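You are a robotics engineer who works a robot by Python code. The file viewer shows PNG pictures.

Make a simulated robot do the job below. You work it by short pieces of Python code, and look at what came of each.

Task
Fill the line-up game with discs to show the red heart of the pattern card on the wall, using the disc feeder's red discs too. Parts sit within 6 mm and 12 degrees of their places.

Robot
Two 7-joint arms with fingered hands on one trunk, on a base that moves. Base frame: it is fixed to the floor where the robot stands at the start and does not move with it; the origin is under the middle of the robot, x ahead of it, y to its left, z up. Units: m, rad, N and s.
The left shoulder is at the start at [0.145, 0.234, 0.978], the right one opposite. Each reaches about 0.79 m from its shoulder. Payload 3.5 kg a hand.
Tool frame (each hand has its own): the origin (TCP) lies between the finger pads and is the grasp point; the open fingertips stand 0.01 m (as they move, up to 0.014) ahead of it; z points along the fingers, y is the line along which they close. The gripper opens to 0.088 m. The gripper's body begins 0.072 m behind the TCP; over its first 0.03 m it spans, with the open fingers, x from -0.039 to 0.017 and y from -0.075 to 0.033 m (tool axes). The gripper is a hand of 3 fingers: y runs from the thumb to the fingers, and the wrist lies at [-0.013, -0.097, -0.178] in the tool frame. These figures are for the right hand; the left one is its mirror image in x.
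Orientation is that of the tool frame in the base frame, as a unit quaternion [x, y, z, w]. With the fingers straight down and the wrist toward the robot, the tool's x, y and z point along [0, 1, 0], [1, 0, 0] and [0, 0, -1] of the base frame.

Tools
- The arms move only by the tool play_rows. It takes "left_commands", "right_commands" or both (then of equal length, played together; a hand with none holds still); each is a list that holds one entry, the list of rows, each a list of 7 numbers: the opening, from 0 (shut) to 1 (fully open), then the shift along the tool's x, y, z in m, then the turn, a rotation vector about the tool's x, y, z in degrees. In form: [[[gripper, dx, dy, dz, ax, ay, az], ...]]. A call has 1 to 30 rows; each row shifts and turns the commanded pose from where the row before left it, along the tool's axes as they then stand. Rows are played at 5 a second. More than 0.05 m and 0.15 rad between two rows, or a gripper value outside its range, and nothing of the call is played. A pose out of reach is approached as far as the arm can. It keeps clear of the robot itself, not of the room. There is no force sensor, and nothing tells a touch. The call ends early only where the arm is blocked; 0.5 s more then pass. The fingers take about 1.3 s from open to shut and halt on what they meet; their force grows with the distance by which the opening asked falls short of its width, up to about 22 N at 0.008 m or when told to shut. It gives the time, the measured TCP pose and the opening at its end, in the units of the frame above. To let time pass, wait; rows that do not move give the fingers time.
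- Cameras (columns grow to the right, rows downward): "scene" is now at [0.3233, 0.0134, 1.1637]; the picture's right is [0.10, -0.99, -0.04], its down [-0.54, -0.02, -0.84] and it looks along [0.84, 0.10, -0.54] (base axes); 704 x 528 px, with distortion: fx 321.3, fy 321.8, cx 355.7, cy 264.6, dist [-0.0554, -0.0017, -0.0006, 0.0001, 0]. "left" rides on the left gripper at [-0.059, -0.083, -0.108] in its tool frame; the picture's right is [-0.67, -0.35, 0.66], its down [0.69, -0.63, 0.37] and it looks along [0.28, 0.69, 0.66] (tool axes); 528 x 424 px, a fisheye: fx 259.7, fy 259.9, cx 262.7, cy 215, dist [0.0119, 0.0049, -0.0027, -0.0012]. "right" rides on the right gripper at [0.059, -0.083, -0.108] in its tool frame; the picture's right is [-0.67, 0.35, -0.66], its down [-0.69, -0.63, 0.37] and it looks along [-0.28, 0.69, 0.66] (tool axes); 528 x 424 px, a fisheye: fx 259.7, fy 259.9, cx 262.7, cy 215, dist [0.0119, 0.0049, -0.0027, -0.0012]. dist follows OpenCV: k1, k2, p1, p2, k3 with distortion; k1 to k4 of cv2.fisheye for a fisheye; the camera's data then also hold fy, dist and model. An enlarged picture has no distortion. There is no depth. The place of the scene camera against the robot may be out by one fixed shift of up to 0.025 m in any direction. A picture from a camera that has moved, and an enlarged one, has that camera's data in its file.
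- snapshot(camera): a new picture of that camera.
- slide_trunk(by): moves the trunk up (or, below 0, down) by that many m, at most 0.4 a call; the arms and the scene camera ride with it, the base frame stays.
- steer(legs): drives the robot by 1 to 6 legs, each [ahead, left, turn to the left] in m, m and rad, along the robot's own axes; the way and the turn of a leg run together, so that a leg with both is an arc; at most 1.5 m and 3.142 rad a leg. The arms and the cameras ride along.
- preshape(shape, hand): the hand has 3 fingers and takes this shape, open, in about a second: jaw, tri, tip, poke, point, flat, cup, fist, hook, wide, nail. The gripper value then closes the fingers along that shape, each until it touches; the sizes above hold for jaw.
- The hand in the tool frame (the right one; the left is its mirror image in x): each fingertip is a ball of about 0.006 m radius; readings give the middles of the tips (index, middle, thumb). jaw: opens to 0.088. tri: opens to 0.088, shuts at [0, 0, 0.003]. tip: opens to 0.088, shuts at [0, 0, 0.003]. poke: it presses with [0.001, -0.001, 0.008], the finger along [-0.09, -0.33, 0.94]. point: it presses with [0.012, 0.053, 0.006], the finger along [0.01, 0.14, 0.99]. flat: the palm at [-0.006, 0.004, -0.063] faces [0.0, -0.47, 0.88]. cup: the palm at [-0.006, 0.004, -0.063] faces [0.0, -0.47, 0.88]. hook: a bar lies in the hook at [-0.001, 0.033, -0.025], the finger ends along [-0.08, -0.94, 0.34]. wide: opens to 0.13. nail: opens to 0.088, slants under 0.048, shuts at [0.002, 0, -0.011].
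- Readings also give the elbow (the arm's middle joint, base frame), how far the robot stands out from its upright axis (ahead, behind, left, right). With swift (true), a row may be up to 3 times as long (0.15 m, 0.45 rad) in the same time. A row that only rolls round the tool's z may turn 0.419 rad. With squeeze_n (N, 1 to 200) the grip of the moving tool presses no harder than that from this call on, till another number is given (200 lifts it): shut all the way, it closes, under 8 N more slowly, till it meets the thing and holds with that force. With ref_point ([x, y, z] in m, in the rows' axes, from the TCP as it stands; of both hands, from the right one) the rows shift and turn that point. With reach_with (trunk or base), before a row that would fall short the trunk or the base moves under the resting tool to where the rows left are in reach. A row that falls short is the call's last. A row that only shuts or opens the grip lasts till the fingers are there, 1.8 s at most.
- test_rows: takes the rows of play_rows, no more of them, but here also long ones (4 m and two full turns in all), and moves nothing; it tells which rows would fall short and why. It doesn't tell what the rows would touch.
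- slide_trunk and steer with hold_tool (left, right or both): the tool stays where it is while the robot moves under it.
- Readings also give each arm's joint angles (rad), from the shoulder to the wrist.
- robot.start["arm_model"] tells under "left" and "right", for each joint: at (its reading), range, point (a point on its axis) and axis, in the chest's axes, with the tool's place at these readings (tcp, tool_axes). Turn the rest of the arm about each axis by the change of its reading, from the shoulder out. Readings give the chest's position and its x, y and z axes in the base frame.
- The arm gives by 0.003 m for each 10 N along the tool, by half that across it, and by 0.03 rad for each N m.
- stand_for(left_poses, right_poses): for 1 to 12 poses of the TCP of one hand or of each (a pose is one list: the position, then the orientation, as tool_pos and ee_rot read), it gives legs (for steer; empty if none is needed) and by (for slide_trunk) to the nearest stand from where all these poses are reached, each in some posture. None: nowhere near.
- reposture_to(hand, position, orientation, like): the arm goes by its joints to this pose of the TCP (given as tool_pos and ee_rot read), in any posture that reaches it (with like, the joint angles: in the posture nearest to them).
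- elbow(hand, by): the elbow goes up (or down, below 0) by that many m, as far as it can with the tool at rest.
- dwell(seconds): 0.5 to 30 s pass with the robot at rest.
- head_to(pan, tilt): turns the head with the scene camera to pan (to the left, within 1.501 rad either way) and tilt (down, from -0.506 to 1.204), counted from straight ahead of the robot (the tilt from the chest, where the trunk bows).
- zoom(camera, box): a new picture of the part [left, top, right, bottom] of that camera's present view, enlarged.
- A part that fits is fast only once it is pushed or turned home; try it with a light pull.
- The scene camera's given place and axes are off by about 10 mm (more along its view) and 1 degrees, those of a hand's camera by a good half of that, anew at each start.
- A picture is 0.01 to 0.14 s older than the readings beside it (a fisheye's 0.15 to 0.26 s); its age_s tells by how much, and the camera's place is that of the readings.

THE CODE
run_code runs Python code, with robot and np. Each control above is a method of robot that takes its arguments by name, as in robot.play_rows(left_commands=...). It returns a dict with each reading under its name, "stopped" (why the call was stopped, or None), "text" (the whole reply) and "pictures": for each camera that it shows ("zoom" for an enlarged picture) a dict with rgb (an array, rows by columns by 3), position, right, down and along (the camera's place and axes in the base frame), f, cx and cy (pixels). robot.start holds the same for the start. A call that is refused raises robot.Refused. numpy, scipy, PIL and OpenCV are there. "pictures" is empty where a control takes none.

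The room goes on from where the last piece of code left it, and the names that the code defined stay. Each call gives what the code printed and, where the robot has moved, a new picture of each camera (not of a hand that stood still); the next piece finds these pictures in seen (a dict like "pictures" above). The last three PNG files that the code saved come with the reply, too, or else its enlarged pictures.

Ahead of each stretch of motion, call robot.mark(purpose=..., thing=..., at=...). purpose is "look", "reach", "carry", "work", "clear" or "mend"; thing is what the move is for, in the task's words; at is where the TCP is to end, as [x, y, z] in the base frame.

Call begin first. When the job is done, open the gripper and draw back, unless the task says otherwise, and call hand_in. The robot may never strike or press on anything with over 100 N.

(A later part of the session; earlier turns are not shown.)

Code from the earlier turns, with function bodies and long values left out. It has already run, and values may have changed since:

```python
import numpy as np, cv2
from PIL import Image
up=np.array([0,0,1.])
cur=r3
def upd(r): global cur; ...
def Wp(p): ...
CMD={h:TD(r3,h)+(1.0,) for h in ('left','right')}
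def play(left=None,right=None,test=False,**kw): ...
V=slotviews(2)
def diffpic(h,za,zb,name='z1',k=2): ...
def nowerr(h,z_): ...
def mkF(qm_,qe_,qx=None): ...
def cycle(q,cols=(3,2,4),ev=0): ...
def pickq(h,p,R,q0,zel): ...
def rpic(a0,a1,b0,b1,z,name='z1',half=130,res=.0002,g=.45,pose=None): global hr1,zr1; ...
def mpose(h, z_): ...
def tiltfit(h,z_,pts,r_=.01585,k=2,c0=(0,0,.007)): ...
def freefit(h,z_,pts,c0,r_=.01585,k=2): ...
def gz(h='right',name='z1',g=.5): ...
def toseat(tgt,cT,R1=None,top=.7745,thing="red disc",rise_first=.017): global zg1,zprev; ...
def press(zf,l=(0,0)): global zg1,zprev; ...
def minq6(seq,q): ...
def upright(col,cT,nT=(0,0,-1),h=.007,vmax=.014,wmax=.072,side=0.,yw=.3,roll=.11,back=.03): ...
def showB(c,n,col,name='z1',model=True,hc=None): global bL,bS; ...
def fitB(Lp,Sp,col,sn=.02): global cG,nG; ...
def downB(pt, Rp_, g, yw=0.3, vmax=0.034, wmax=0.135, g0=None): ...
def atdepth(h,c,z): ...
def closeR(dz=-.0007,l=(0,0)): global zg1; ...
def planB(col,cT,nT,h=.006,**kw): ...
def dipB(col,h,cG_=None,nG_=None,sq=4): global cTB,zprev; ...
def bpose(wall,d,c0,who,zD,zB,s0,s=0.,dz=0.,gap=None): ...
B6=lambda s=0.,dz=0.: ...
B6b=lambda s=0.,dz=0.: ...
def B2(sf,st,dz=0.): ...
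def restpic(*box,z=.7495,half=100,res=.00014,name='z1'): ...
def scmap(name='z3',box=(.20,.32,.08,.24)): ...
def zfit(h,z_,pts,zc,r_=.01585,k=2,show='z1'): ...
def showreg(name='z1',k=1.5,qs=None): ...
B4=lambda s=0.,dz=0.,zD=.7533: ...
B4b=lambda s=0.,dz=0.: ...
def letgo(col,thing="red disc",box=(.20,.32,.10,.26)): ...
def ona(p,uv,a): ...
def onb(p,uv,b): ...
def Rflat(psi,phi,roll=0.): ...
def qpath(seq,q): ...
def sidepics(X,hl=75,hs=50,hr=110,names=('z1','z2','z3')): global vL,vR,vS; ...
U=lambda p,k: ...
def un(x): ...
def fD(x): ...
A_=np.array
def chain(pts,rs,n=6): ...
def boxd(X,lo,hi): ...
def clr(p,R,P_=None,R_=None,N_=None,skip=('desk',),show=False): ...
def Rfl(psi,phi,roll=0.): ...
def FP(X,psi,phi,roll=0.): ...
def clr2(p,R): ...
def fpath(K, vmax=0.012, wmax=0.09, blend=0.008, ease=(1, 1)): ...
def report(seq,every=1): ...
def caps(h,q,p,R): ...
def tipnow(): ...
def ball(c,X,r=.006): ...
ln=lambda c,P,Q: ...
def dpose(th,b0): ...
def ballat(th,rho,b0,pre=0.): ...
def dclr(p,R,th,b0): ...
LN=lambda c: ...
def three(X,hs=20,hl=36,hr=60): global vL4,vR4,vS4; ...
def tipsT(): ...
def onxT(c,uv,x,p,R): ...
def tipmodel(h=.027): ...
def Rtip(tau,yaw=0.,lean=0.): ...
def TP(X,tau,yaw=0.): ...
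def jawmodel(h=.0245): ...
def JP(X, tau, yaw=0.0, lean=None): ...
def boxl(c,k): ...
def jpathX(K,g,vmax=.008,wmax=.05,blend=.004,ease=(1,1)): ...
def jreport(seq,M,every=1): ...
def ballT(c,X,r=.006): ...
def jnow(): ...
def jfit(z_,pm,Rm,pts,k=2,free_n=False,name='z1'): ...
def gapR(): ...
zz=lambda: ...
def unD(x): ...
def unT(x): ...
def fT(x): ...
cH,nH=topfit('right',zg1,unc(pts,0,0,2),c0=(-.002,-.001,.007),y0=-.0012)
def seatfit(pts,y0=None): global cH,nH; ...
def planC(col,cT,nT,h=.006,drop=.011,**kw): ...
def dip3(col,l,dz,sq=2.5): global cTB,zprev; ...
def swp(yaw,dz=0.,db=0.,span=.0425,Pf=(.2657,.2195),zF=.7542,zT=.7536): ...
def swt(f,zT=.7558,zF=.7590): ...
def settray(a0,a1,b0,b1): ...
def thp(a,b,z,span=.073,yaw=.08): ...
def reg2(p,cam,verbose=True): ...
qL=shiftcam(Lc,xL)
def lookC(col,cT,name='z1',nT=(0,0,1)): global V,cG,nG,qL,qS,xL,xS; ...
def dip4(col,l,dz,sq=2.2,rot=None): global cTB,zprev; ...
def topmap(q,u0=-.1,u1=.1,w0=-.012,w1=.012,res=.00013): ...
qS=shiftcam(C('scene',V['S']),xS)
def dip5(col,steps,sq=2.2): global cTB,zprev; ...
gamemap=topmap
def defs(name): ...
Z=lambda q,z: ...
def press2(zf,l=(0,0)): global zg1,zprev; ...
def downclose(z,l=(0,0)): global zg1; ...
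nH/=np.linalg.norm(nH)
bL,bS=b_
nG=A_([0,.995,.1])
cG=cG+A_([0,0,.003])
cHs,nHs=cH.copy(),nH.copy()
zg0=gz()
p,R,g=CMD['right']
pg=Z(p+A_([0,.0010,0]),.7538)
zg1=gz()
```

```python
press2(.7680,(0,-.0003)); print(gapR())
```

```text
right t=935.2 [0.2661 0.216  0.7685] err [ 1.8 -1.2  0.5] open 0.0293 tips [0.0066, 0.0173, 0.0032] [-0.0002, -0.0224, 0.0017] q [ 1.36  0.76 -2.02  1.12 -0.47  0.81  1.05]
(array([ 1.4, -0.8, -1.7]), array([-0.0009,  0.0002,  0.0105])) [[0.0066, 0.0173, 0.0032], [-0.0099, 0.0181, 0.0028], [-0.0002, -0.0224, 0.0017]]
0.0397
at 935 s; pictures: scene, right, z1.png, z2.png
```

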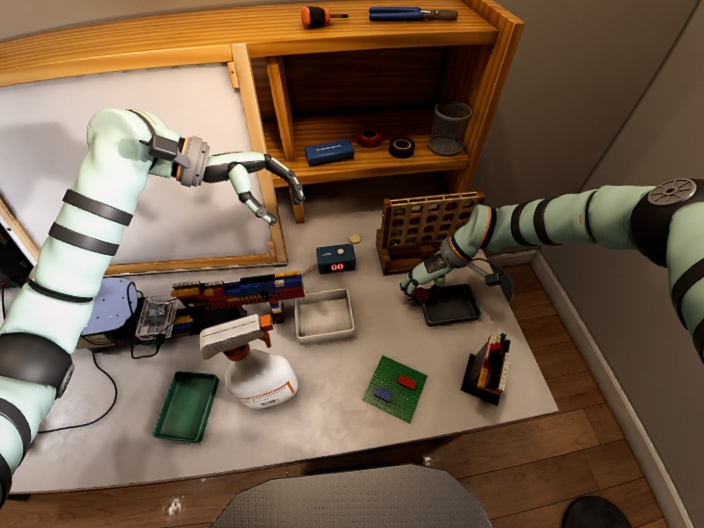

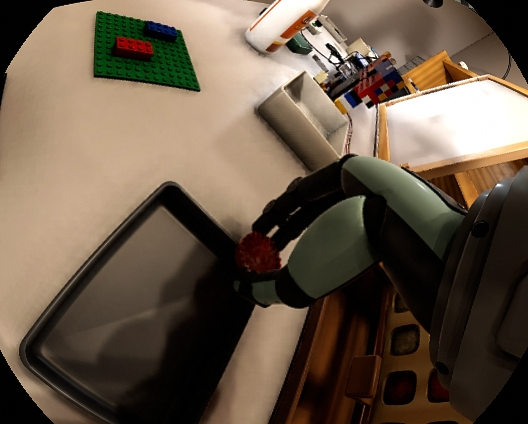

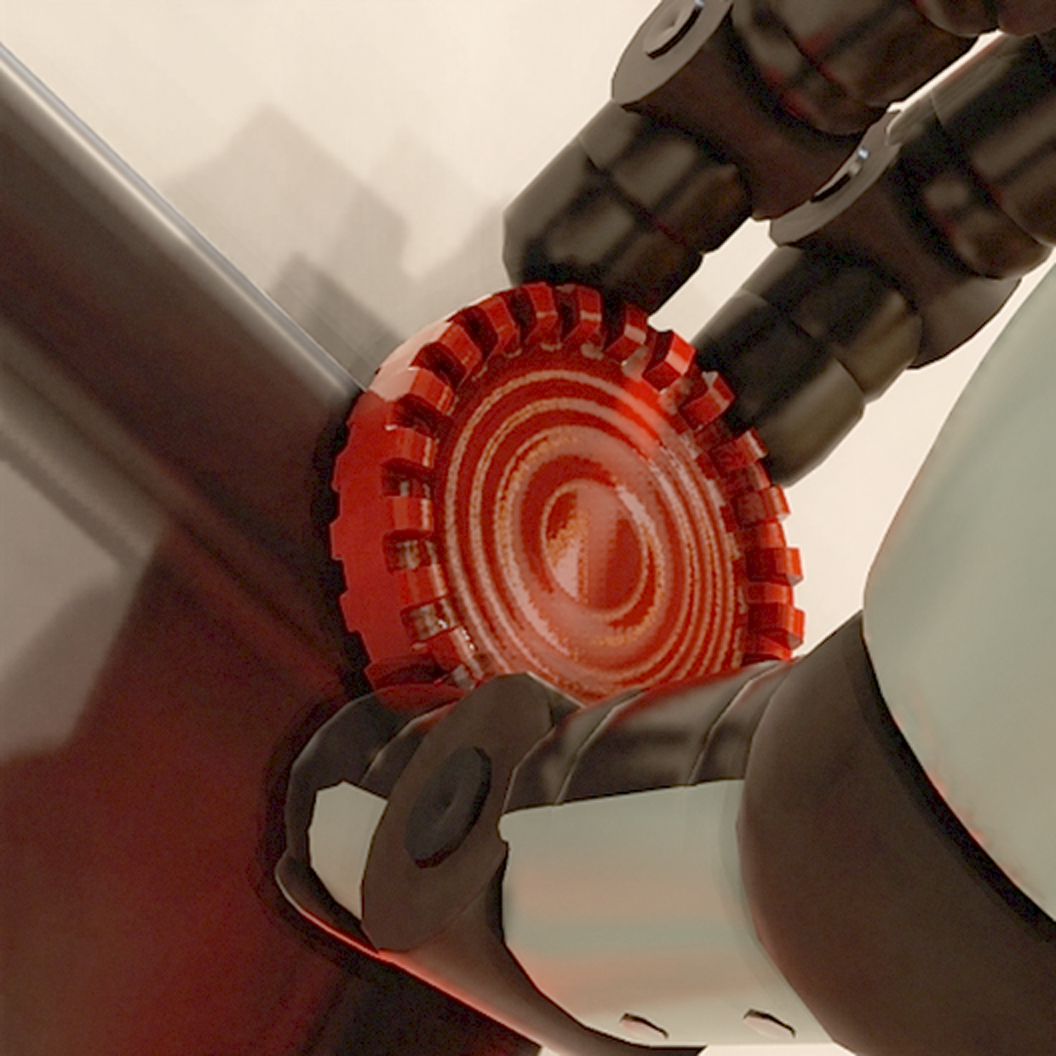

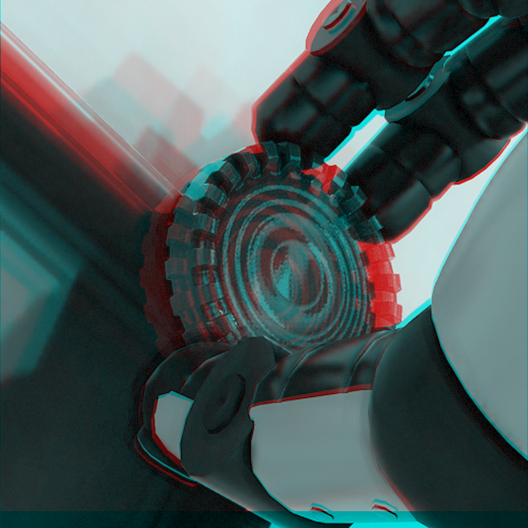

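```python
pts=[(497,297),(548,283),(598,290),(646,312),(695,350),(732,395),(764,448),(789,510),(802,578),(804,640),(455,325),(420,362),(398,400),(386,465),(388,530),(398,600),(412,635)]
cH0=cH.copy(); nH0=nH.copy(); print(cHs,nHs); seatfit(pts,-.0003); print(cH,nH)
```

```text
[-0.0016 -0.0003  0.0041] [ 0.0042 -0.0277 -0.9996]
circle through balls [-2.58 -1.56 20.98]
disc in tool [-2.79 -0.35  4.73] [ 0.007 -0.018 -1.   ] r 16.08 rms 0.77
ball heights over top [-1.6 -1.3  0.5] radii [20.  19.8 22.1]
[-0.0028 -0.0004  0.0047] [ 0.0074 -0.0179 -0.9998]
at 935 s; pictures: z1.png
```

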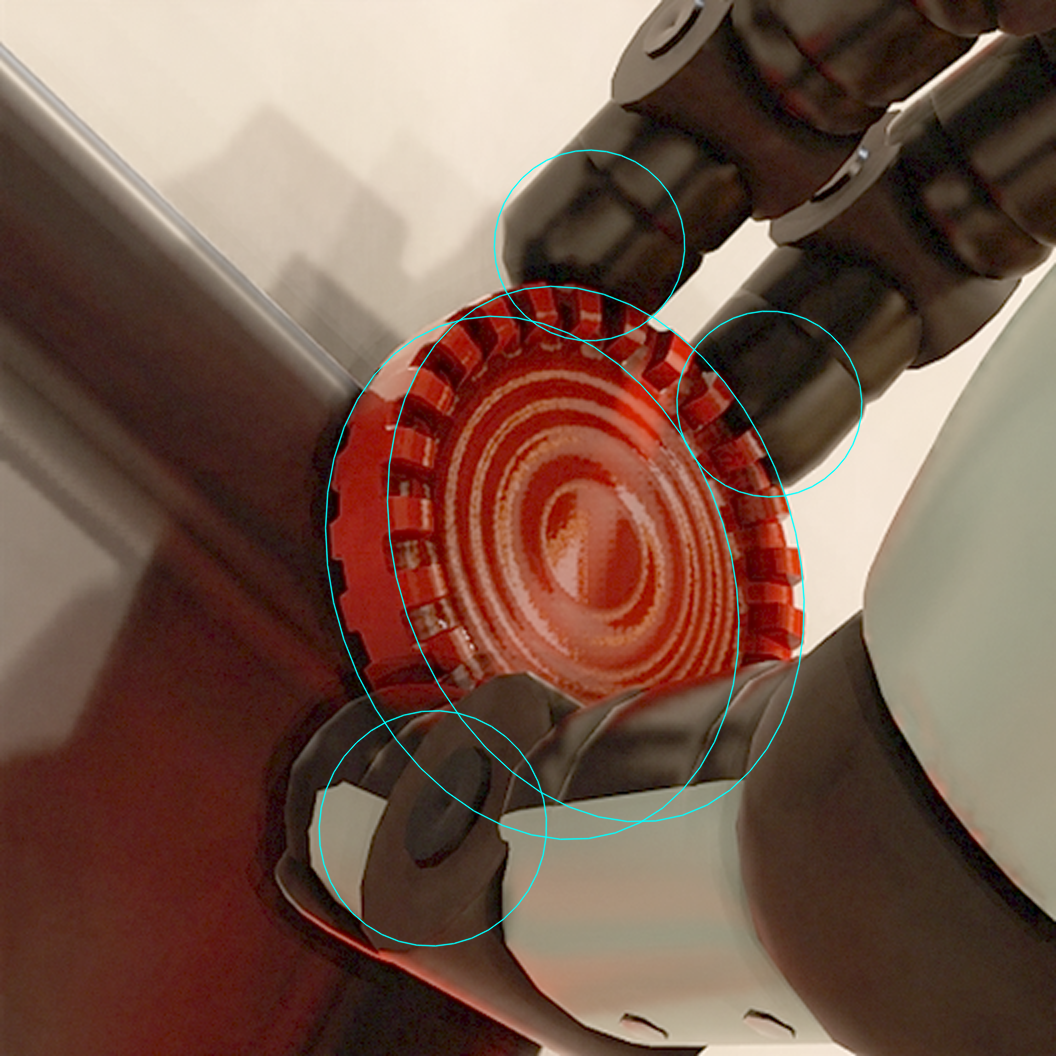

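```python
cTB=A_([-.0034,-.0017,.0067]); nH=nH-A_([.02,-.01,0]); nH/=np.linalg.norm(nH); print(cTB,nH)
seq,Kf=planC(2,cTB,nH,yw=.5,vmax=.016,wmax=.086,back=.016,roll=.12); pf,Rf,_=seq[-1]
seq+=[(pf-up*.0008,Rf,0)]; assert len(seq)<=30
robot.mark(purpose="carry", thing="red disc to column 2", at=Wp(Kf[0]-up*.009))
zprev=zg1; play(right=seq,squeeze_n=2.2); upd(robot.dwell(seconds=.5))
lookC(2,cTB,nT=-nH); diffpic('right',zprev,V['R'],'z2',k=1); Image.fromarray(np.concatenate([gamemap(qS),gamemap(qL)],0)).save('z3.png'); print(cur['right_fingertips'],nowerr('right',V['R']))
```

```text
[-0.0034 -0.0017  0.0067] [-0.0126 -0.0079 -0.9999]
min q6 0.23 right 28 rows lego 0.041 margin 0.53 dq 0.11 err 0.0001 [ 0.46  0.65 -0.51  1.47 -0.35  0.3  -0.53] elbow [-0.06  0.02  0.98]
right t=941.4 [0.3885 0.2124 0.938 ] err [-0.2 -1.5 -1.8] open 0.0282 tips [0.0052, 0.018, 0.0033] [-0.0001, -0.0203, 0.0024] q [ 0.47  0.65 -0.5   1.44 -0.37  0.33 -0.52]
S [-0.04  0.07 -3.06 -0.41] score 141
L [-0.43 -1.37 -6.37 -0.02] score 95
by pose: u 2.23 w 0.06 h 3.56 [-0.003  1.     0.001]
[[0.0052, 0.018, 0.0033], [-0.009, 0.0184, 0.0031], [-0.0001, -0.0203, 0.0024]] (array([ 0.4, -2.9, -1.6]), array([-0.0025, -0.0011,  0.0026]))
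at 942 s; pictures: scene, right, z1.png, z2.png, z3.png
```

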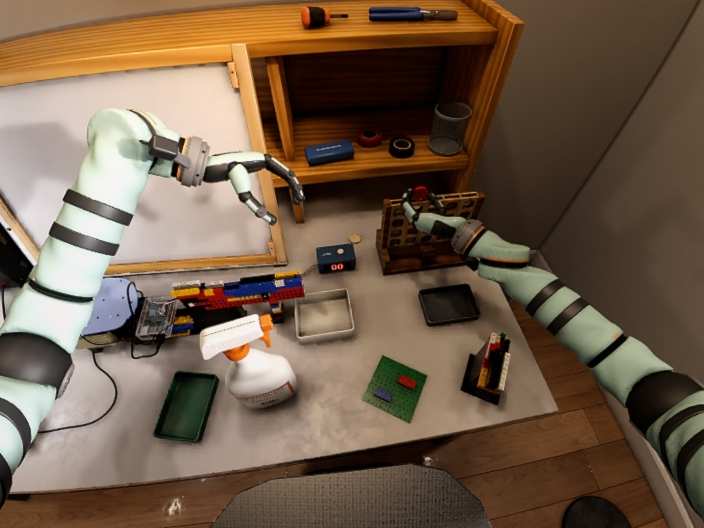

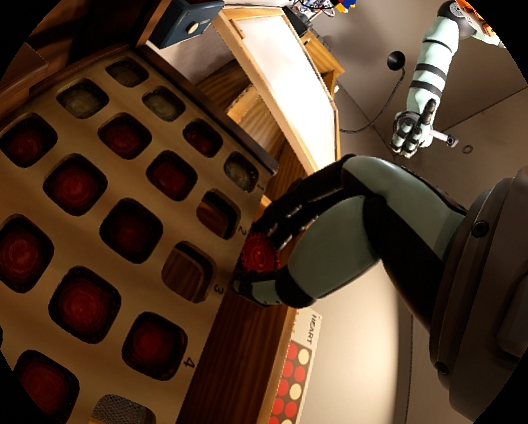

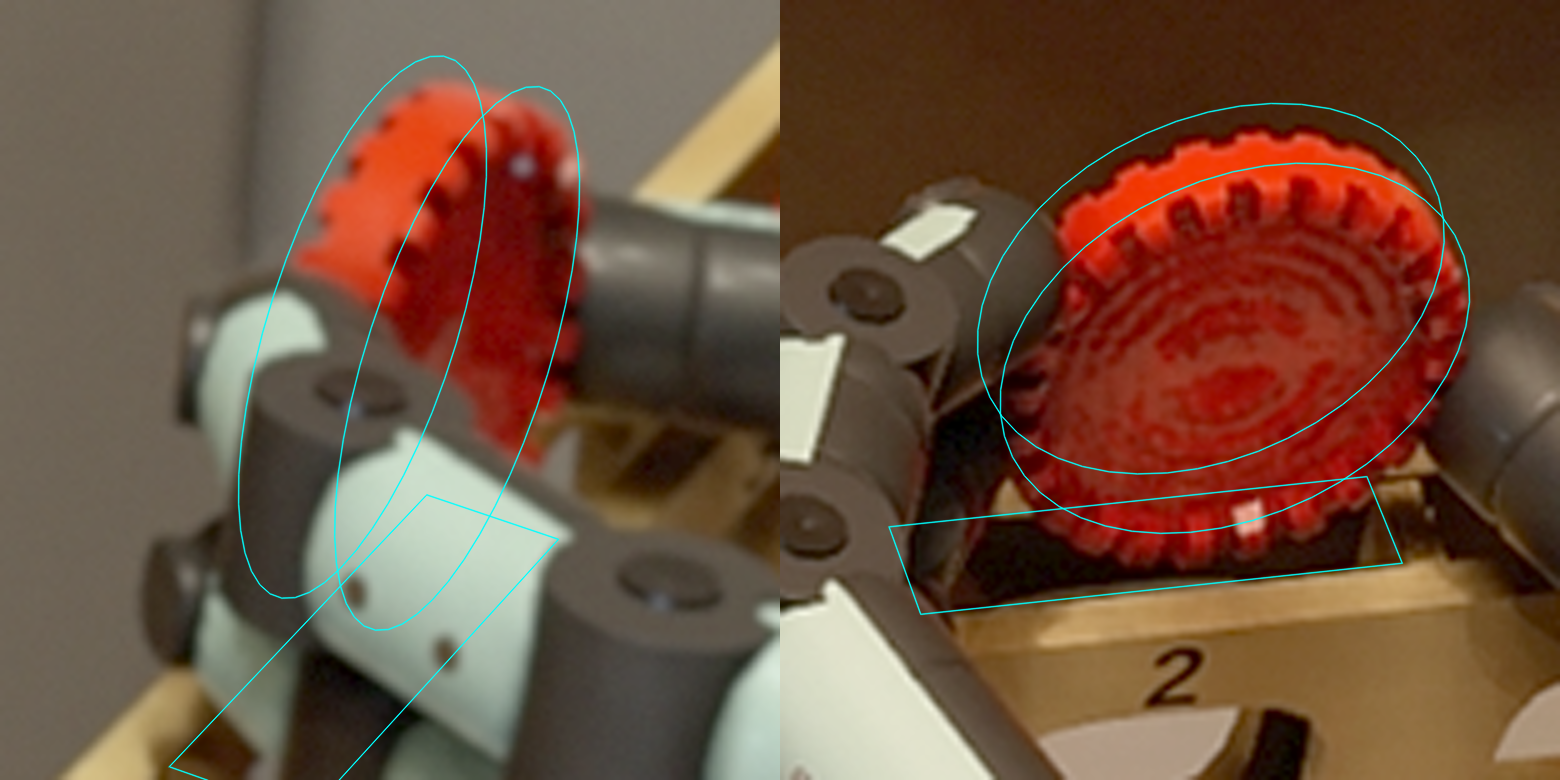

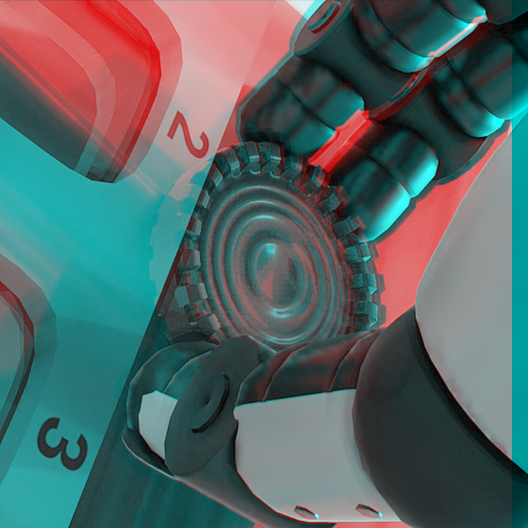

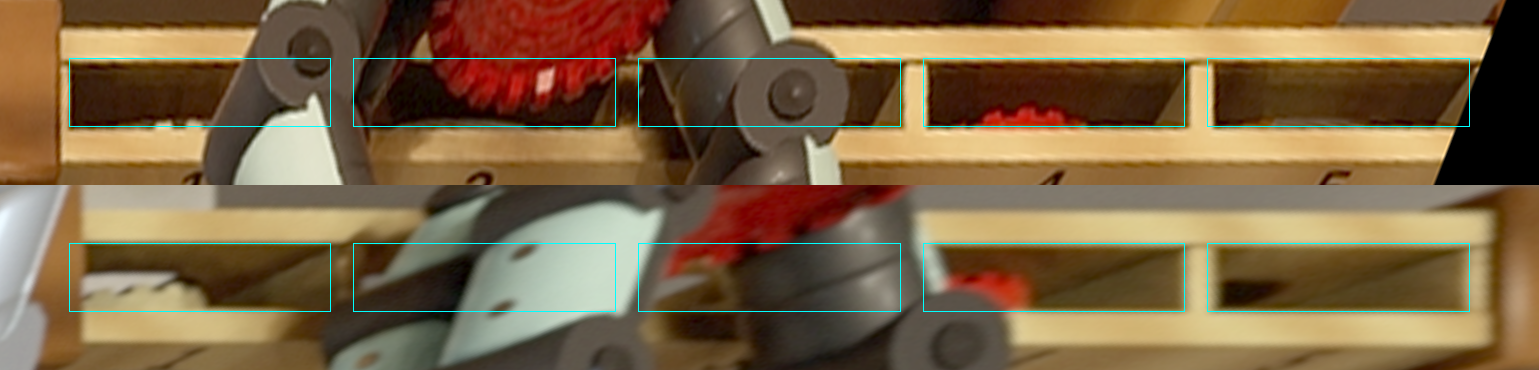

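```python
Lp=[(298,255),(320,205),(348,155),(380,118),(408,92),(432,81),(480,85),(520,98),(552,115),(578,150),(589,200),(586,280),(578,355),(565,405),(545,460)]
Sp=[(1058,215),(1085,188),(1130,165),(1185,143),(1250,131),(1305,133),(1350,145),(1395,165),(1430,200),(1458,250),(1467,300),(1462,355),(1440,410),(1410,455),(1375,490),(1330,522),(1285,545),(1245,558),(1185,567),(1130,562),(1080,548),(1040,520),(1015,480),(1005,440)]
cg0,ng0=cG.copy(),nG.copy(); b_=(bL,bS)
fitB(Lp,Sp,2,sn=.05); bL,bS=b_; cG,nG=cg0,ng0
fitB(Lp,Sp,2,sn=.01)
```

```text
LS: u 2.48 w -0.65 n [-0.003  0.999 -0.041] foot w -1.31 h 1.68 pad [ 0.7 -0.1] rms 0.58
LS: u 2.52 w -0.51 n [-0.004  1.    -0.024] foot w -0.89 h 1.53 pad [1.17 0.14] rms 0.72
at 942 s; pictures: z1.png
```

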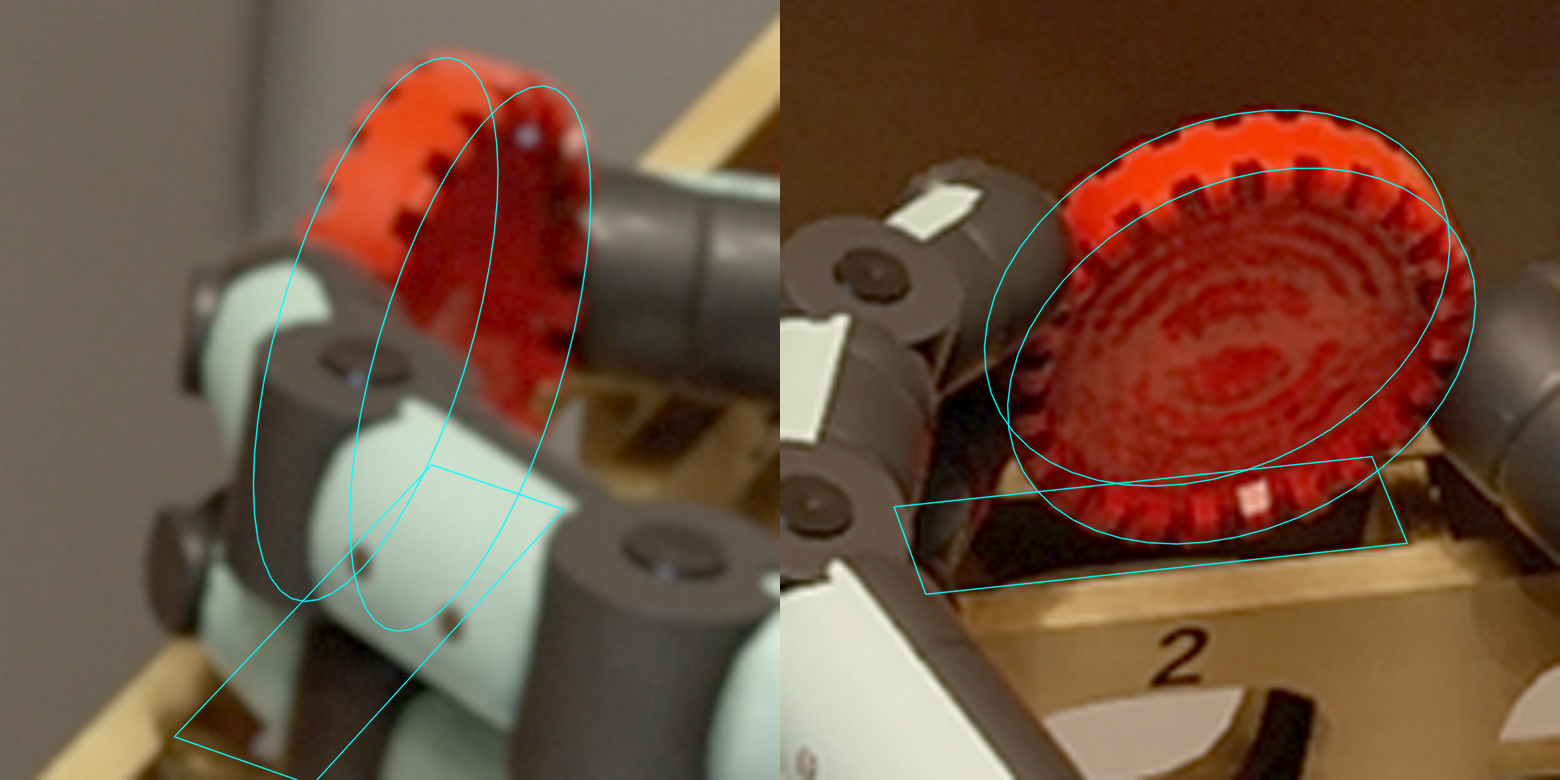

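```python
dip5(2,[(.4,1.2,-.3),(.55,2.0,-.8),(.55,2.0,-.9)])
```

```text
right t=943.0 [0.3887 0.215  0.9365] err [-0.5 -1.  -2.4] open 0.0282 tips [0.0052, 0.018, 0.0033] [-0.0001, -0.0203, 0.0024] q [ 0.48  0.64 -0.5   1.44 -0.38  0.32 -0.52]
S [ 0.3  -0.03 -3.5   2.46] score 133
L [-0.63 -1.14 -6.07 -2.35] score 92
by pose: u -0.05 w -0.04 h -0.07 [-0.003  1.    -0.   ]
[[0.0052, 0.018, 0.0033], [-0.009, 0.0184, 0.0031], [-0.0001, -0.0203, 0.0024]] (array([ 0.5, -2.4, -2.3]), array([-0.0028,  0.0004,  0.0035]))
at 943 s; pictures: scene, z1.png, z2.png
```

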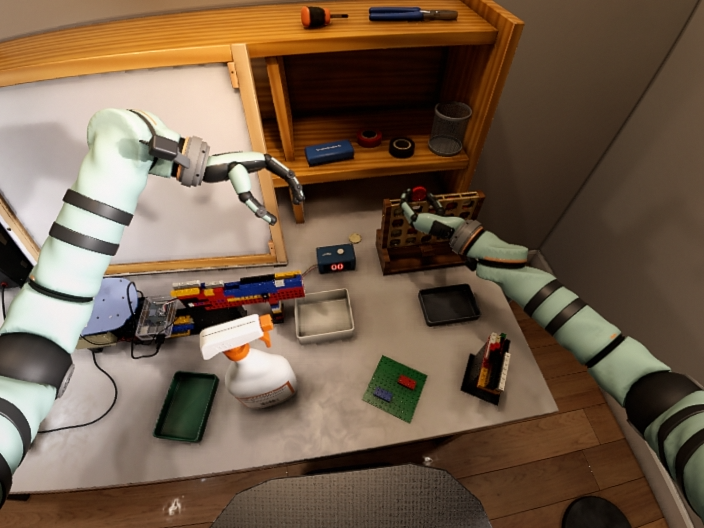

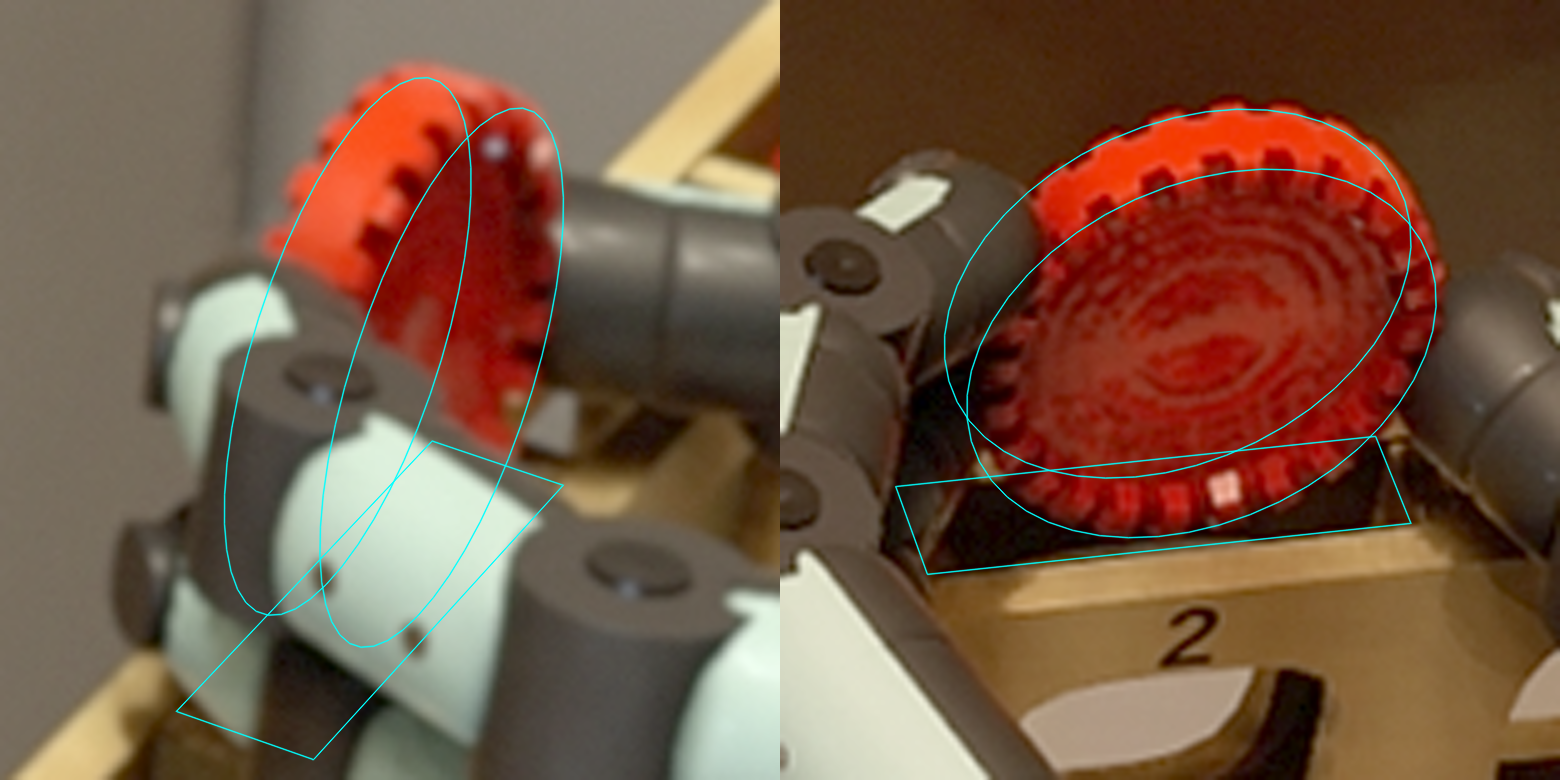

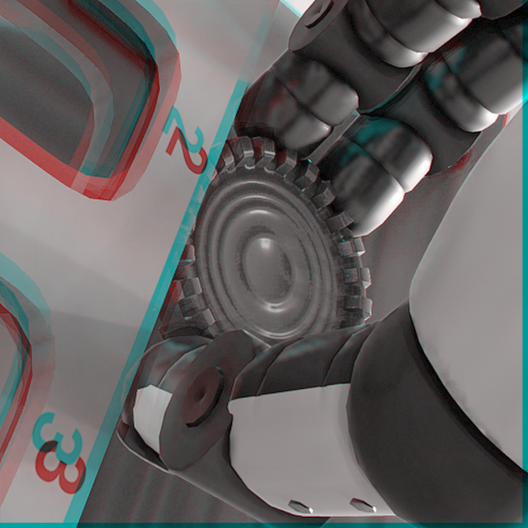

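```python
Lp=[(264,240),(288,188),(316,140),(348,100),(376,75),(402,62),(448,66),(488,80),(520,96),(547,132),(557,182),(555,262),(548,338),(535,390),(517,452)]
Sp=[(1030,190),(1057,163),(1102,138),(1157,113),(1222,100),(1277,102),(1322,114),(1367,135),(1403,170),(1432,220),(1445,272),(1437,327),(1414,380),(1384,425),(1349,464),(1304,494),(1259,515),(1219,529),(1159,537),(1104,531),(1054,517),(1014,490),(989,450),(979,410)]
cg0,ng0=cG.copy(),nG.copy(); b_=(bL,bS)
fitB(Lp,Sp,2,sn=.05); bL,bS=b_; cG,nG=cg0,ng0
fitB(Lp,Sp,2,sn=.01)
```

```text
LS: u 0.90 w 0.62 n [-0.012  0.998 -0.053] foot w -0.24 h -0.23 pad [ 0.84 -0.25] rms 0.55
LS: u 0.94 w 0.78 n [-0.006  0.999 -0.034] foot w 0.23 h -0.38 pad [ 1.22 -0.  ] rms 0.78
at 943 s; pictures: z1.png
```

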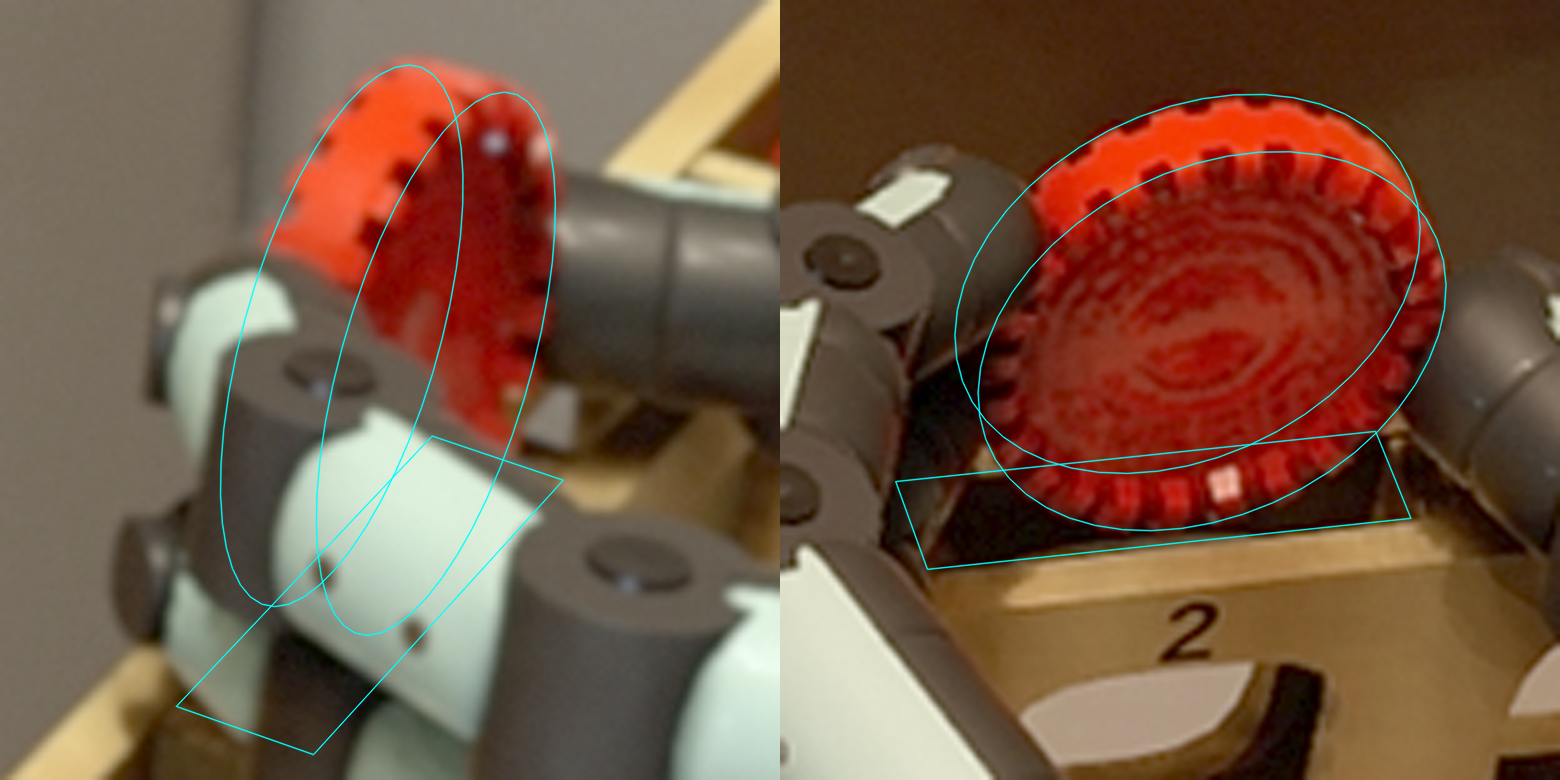

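```python
dip5(2,[(-.4,.1,-.6),(-.5,.2,-1.3),(-.5,.2,-1.5)])
```

```text
right t=944.1 [0.3889 0.2153 0.9367] err [ 0.2 -0.8 -0.7] open 0.0282 tips [0.0052, 0.018, 0.0033] [-0.0001, -0.0203, 0.0024] q [ 0.48  0.64 -0.5   1.44 -0.38  0.33 -0.53]
S [-0.92  0.18 -2.59 -0.63] score 140
L [-0.79 -0.98 -6.17 -5.34] score 98
by pose: u -0.11 w 1.61 h -0.57 [-0.003  1.     0.   ]
[[0.0052, 0.018, 0.0033], [-0.009, 0.0184, 0.0031], [-0.0001, -0.0203, 0.0024]] (array([ 2.4, -0.8, -1.4]), array([-0.0005, -0.001 ,  0.0026]))
at 944 s; pictures: scene, z1.png, z2.png
```

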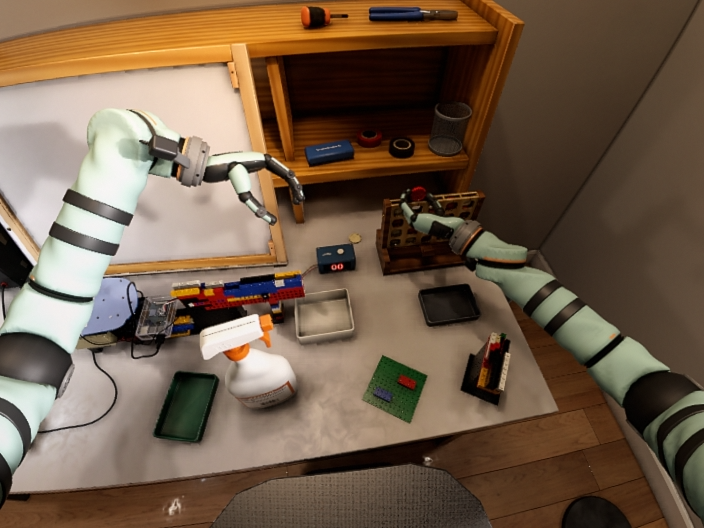

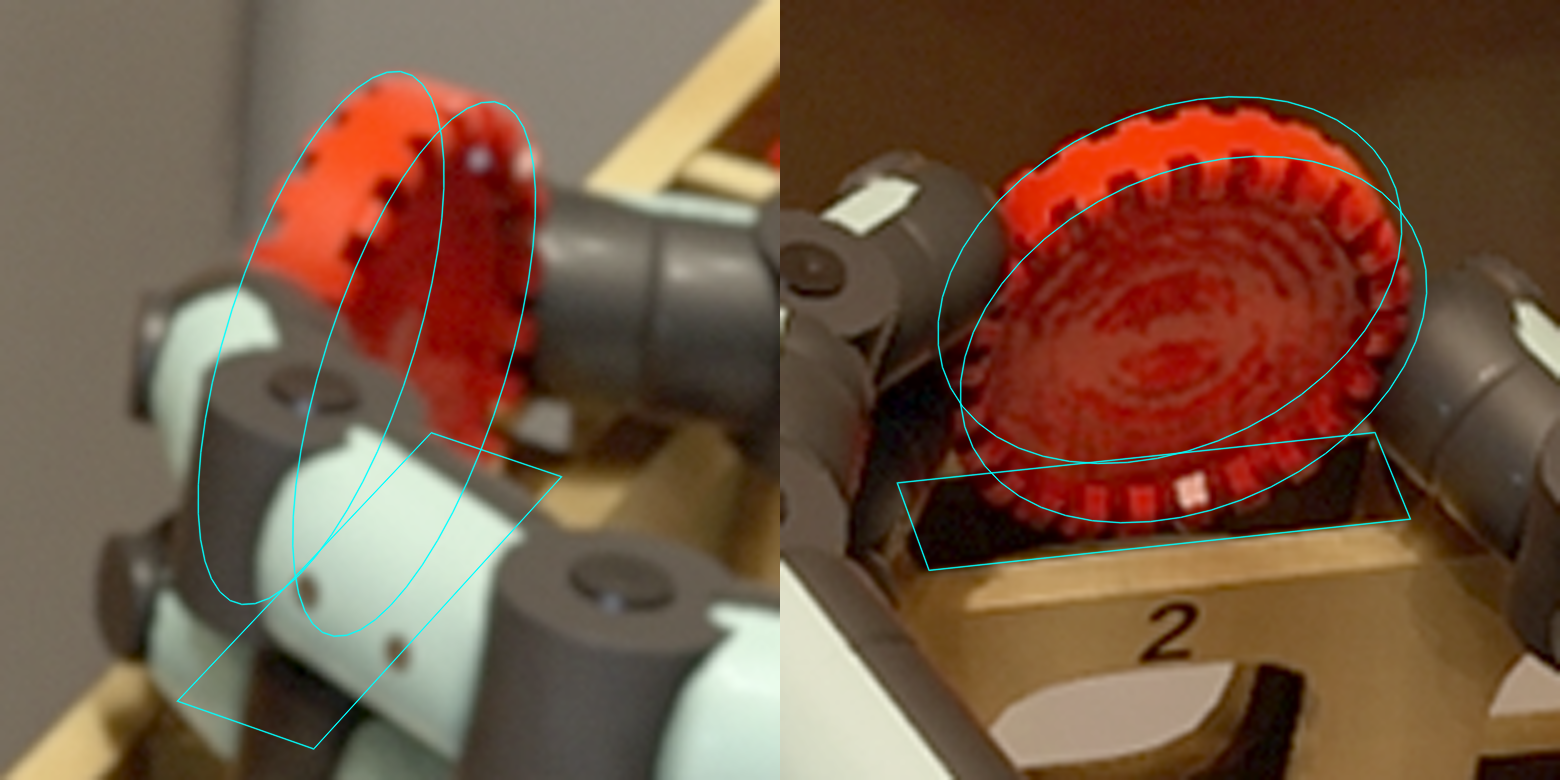

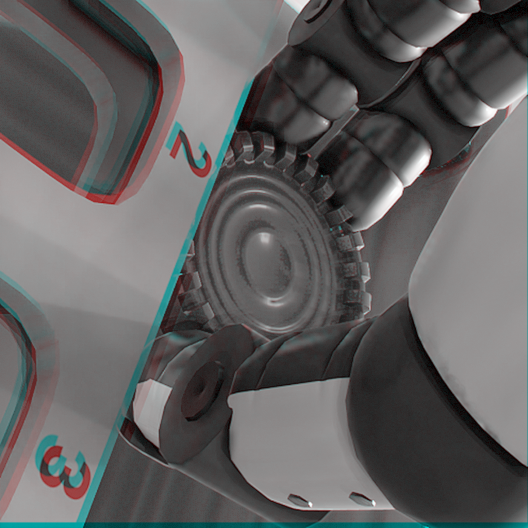

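```python
Lp=[(248,250),(272,198),(300,150),(332,110),(360,85),(388,72),(432,77),(472,92),(504,108),(531,144),(541,194),(539,274),(532,350),(520,402),(501,462)]
Sp=[(998,195),(1025,168),(1070,143),(1125,118),(1190,105),(1245,107),(1290,119),(1335,140),(1371,175),(1400,225),(1413,277),(1405,332),(1382,385),(1352,430),(1317,469),(1272,499),(1227,520),(1187,533),(1127,540),(1072,535),(1022,521),(982,494),(957,454)]
cg0,ng0=cG.copy(),nG.copy(); b_=(bL,bS)
fitB(Lp,Sp,2,sn=.05); bL,bS=b_; cG,nG=cg0,ng0
fitB(Lp,Sp,2,sn=.01); Image.fromarray(np.concatenate([gamemap(qS),gamemap(qL)],0)).save('z3.png')
```

```text
LS: u -1.34 w 0.57 n [-0.021  0.999 -0.049] foot w -0.21 h -0.55 pad [1.55 0.06] rms 0.60
LS: u -1.27 w 0.84 n [-0.007  1.    -0.021] foot w 0.50 h -0.80 pad [2.05 0.38] rms 0.75
at 944 s; pictures: z1.png, z3.png
```

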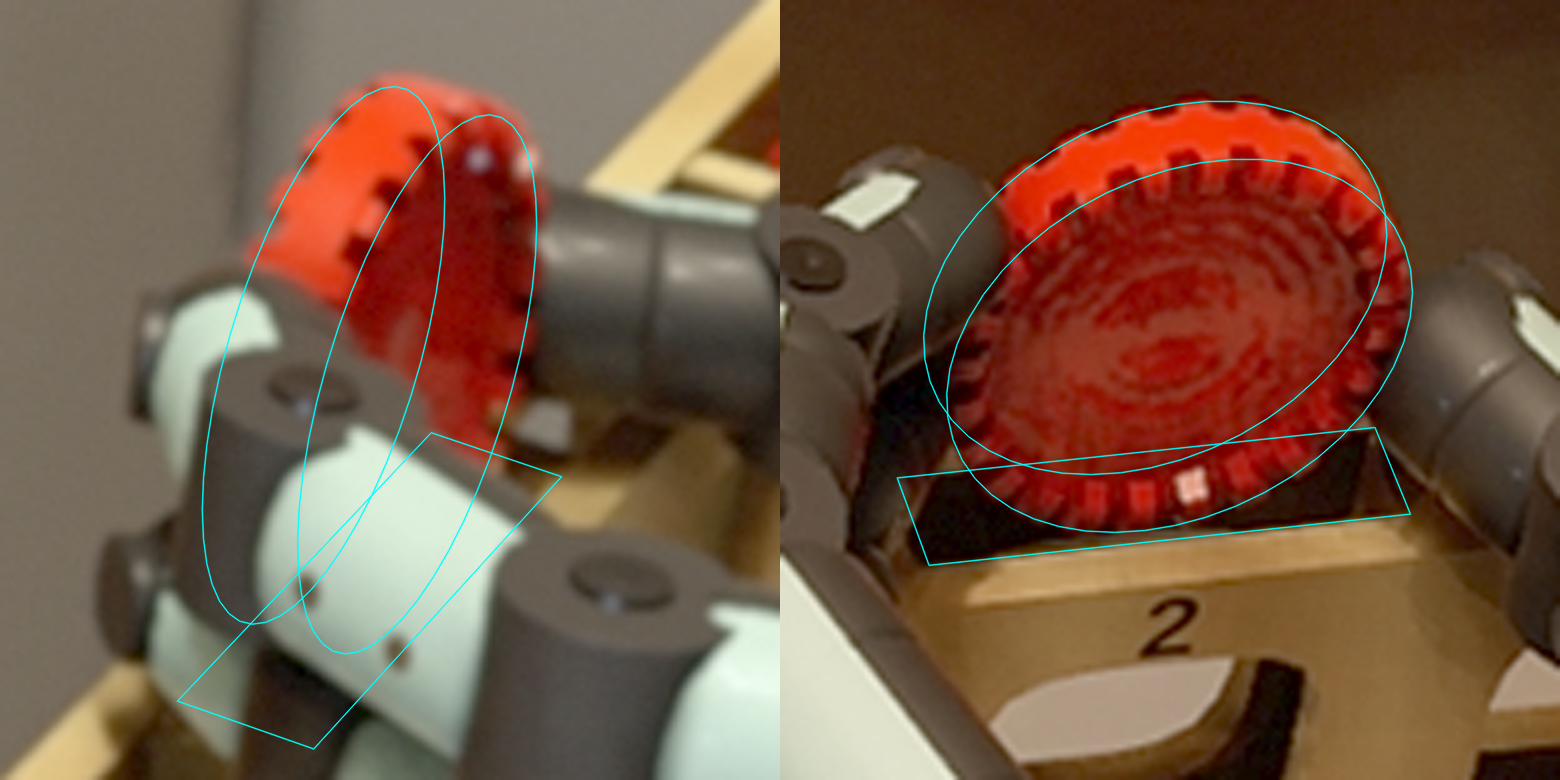

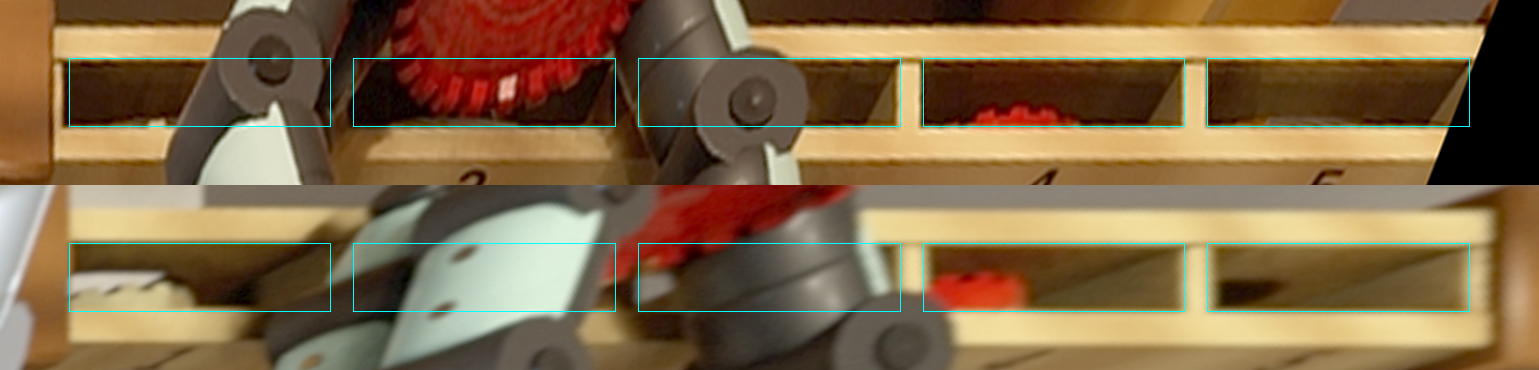

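```python
dip5(2,[(-.2,-.1,-.7),(-.3,-.2,-1.5),(-.3,-.2,-2.0)])
```

```text
right t=945.3 [0.39   0.2151 0.9349] err [ 1.6 -0.8 -0.5] open 0.0282 tips [0.0052, 0.018, 0.0033] [-0.0001, -0.0203, 0.0024] q [ 0.48  0.63 -0.5   1.43 -0.38  0.33 -0.54]
S [-0.81 -0.06 -1.71 -0.4 ] score 138
L [-0.51 -1.04 -7.67 -2.48] score 110
by pose: u -1.26 w 1.37 h -3.21 [-0.004  1.     0.   ]
[[0.0052, 0.018, 0.0033], [-0.009, 0.0184, 0.0031], [-0.0001, -0.0203, 0.0024]] (array([ 2.7, -0.5, -2.5]), array([-0.004 , -0.0002,  0.0061]))
at 947 s; pictures: scene, z1.png, z2.png
```

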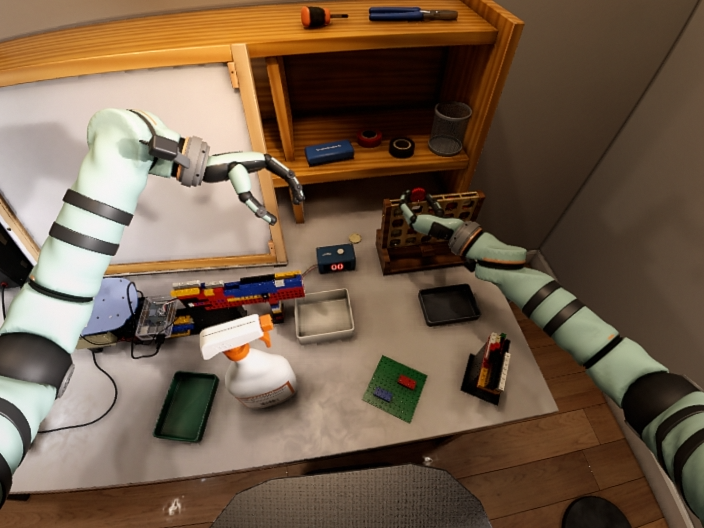

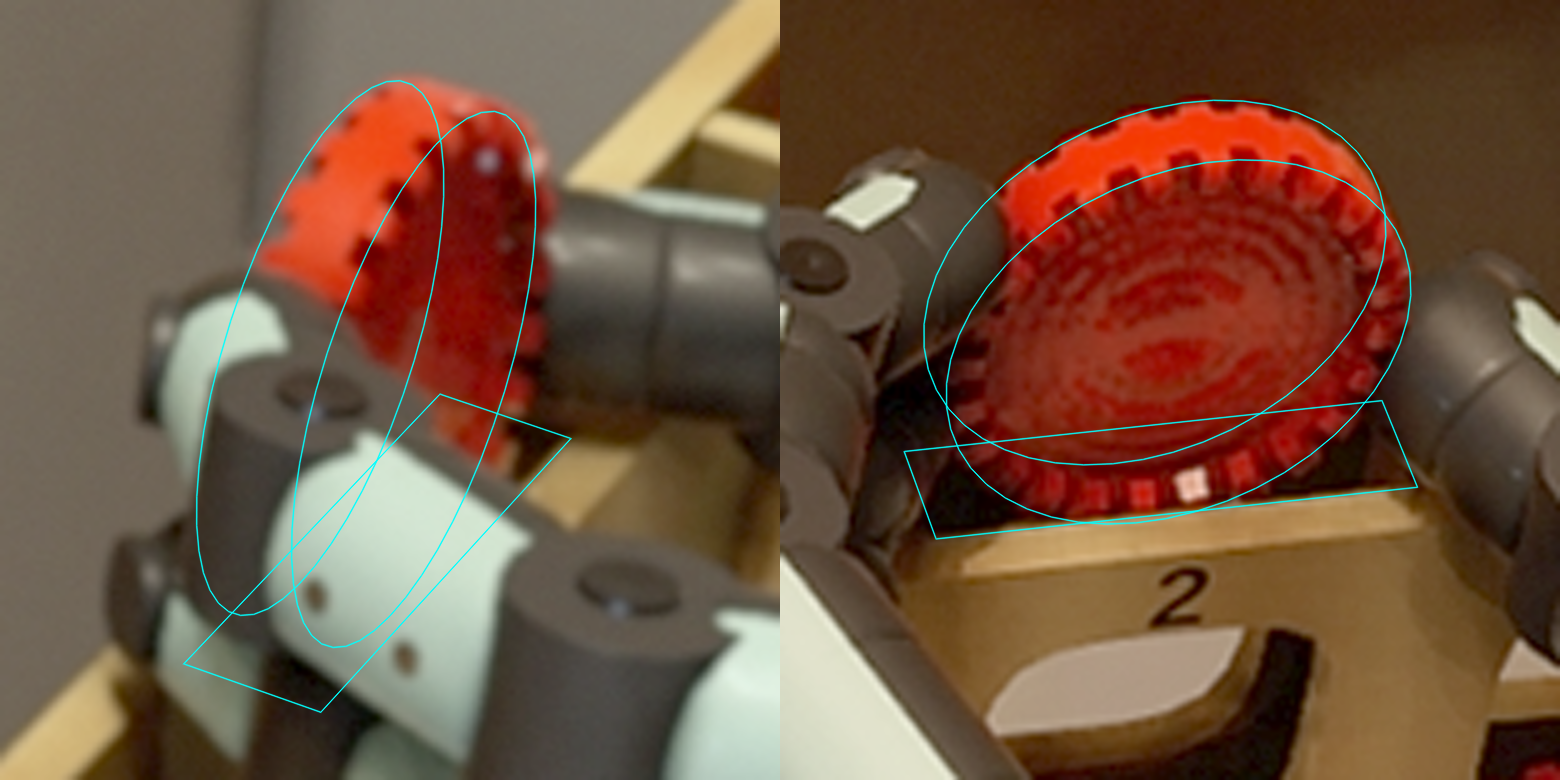

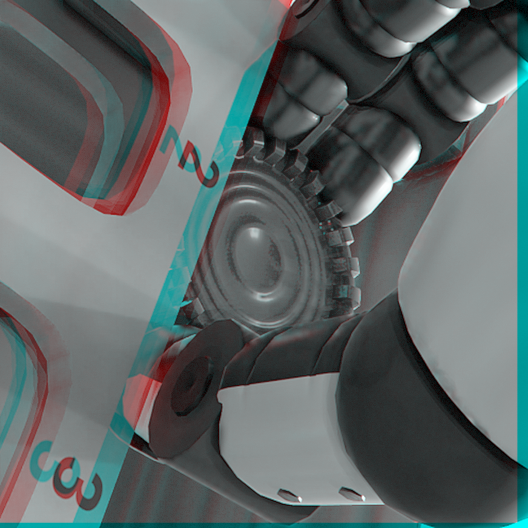

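```python
p,R,_=CMD['right']; play(right=[(p+A_([-.0002,-.0003,-.0008]),R,0)],squeeze_n=2.2); letgo(2,box=(.26,.52,.24,.46))
```

```text
right t=947.2 [0.3904 0.2154 0.9337] err [ 2.1 -0.3 -0.9] open 0.0282 tips [0.0052, 0.018, 0.0033] [-0.0001, -0.0203, 0.0024] q [ 0.48  0.63 -0.5   1.42 -0.38  0.34 -0.54]
right t=949.1 [0.3878 0.2155 0.9353] err [ 0.6 -0.2 -2.3] open 0.0405 tips [0.0049, 0.0264, 0.0031] [0.0, -0.0272, 0.0016] q [ 0.47  0.64 -0.5   1.44 -0.38  0.33 -0.53]
at 950 s; pictures: scene, right, z1.png
```

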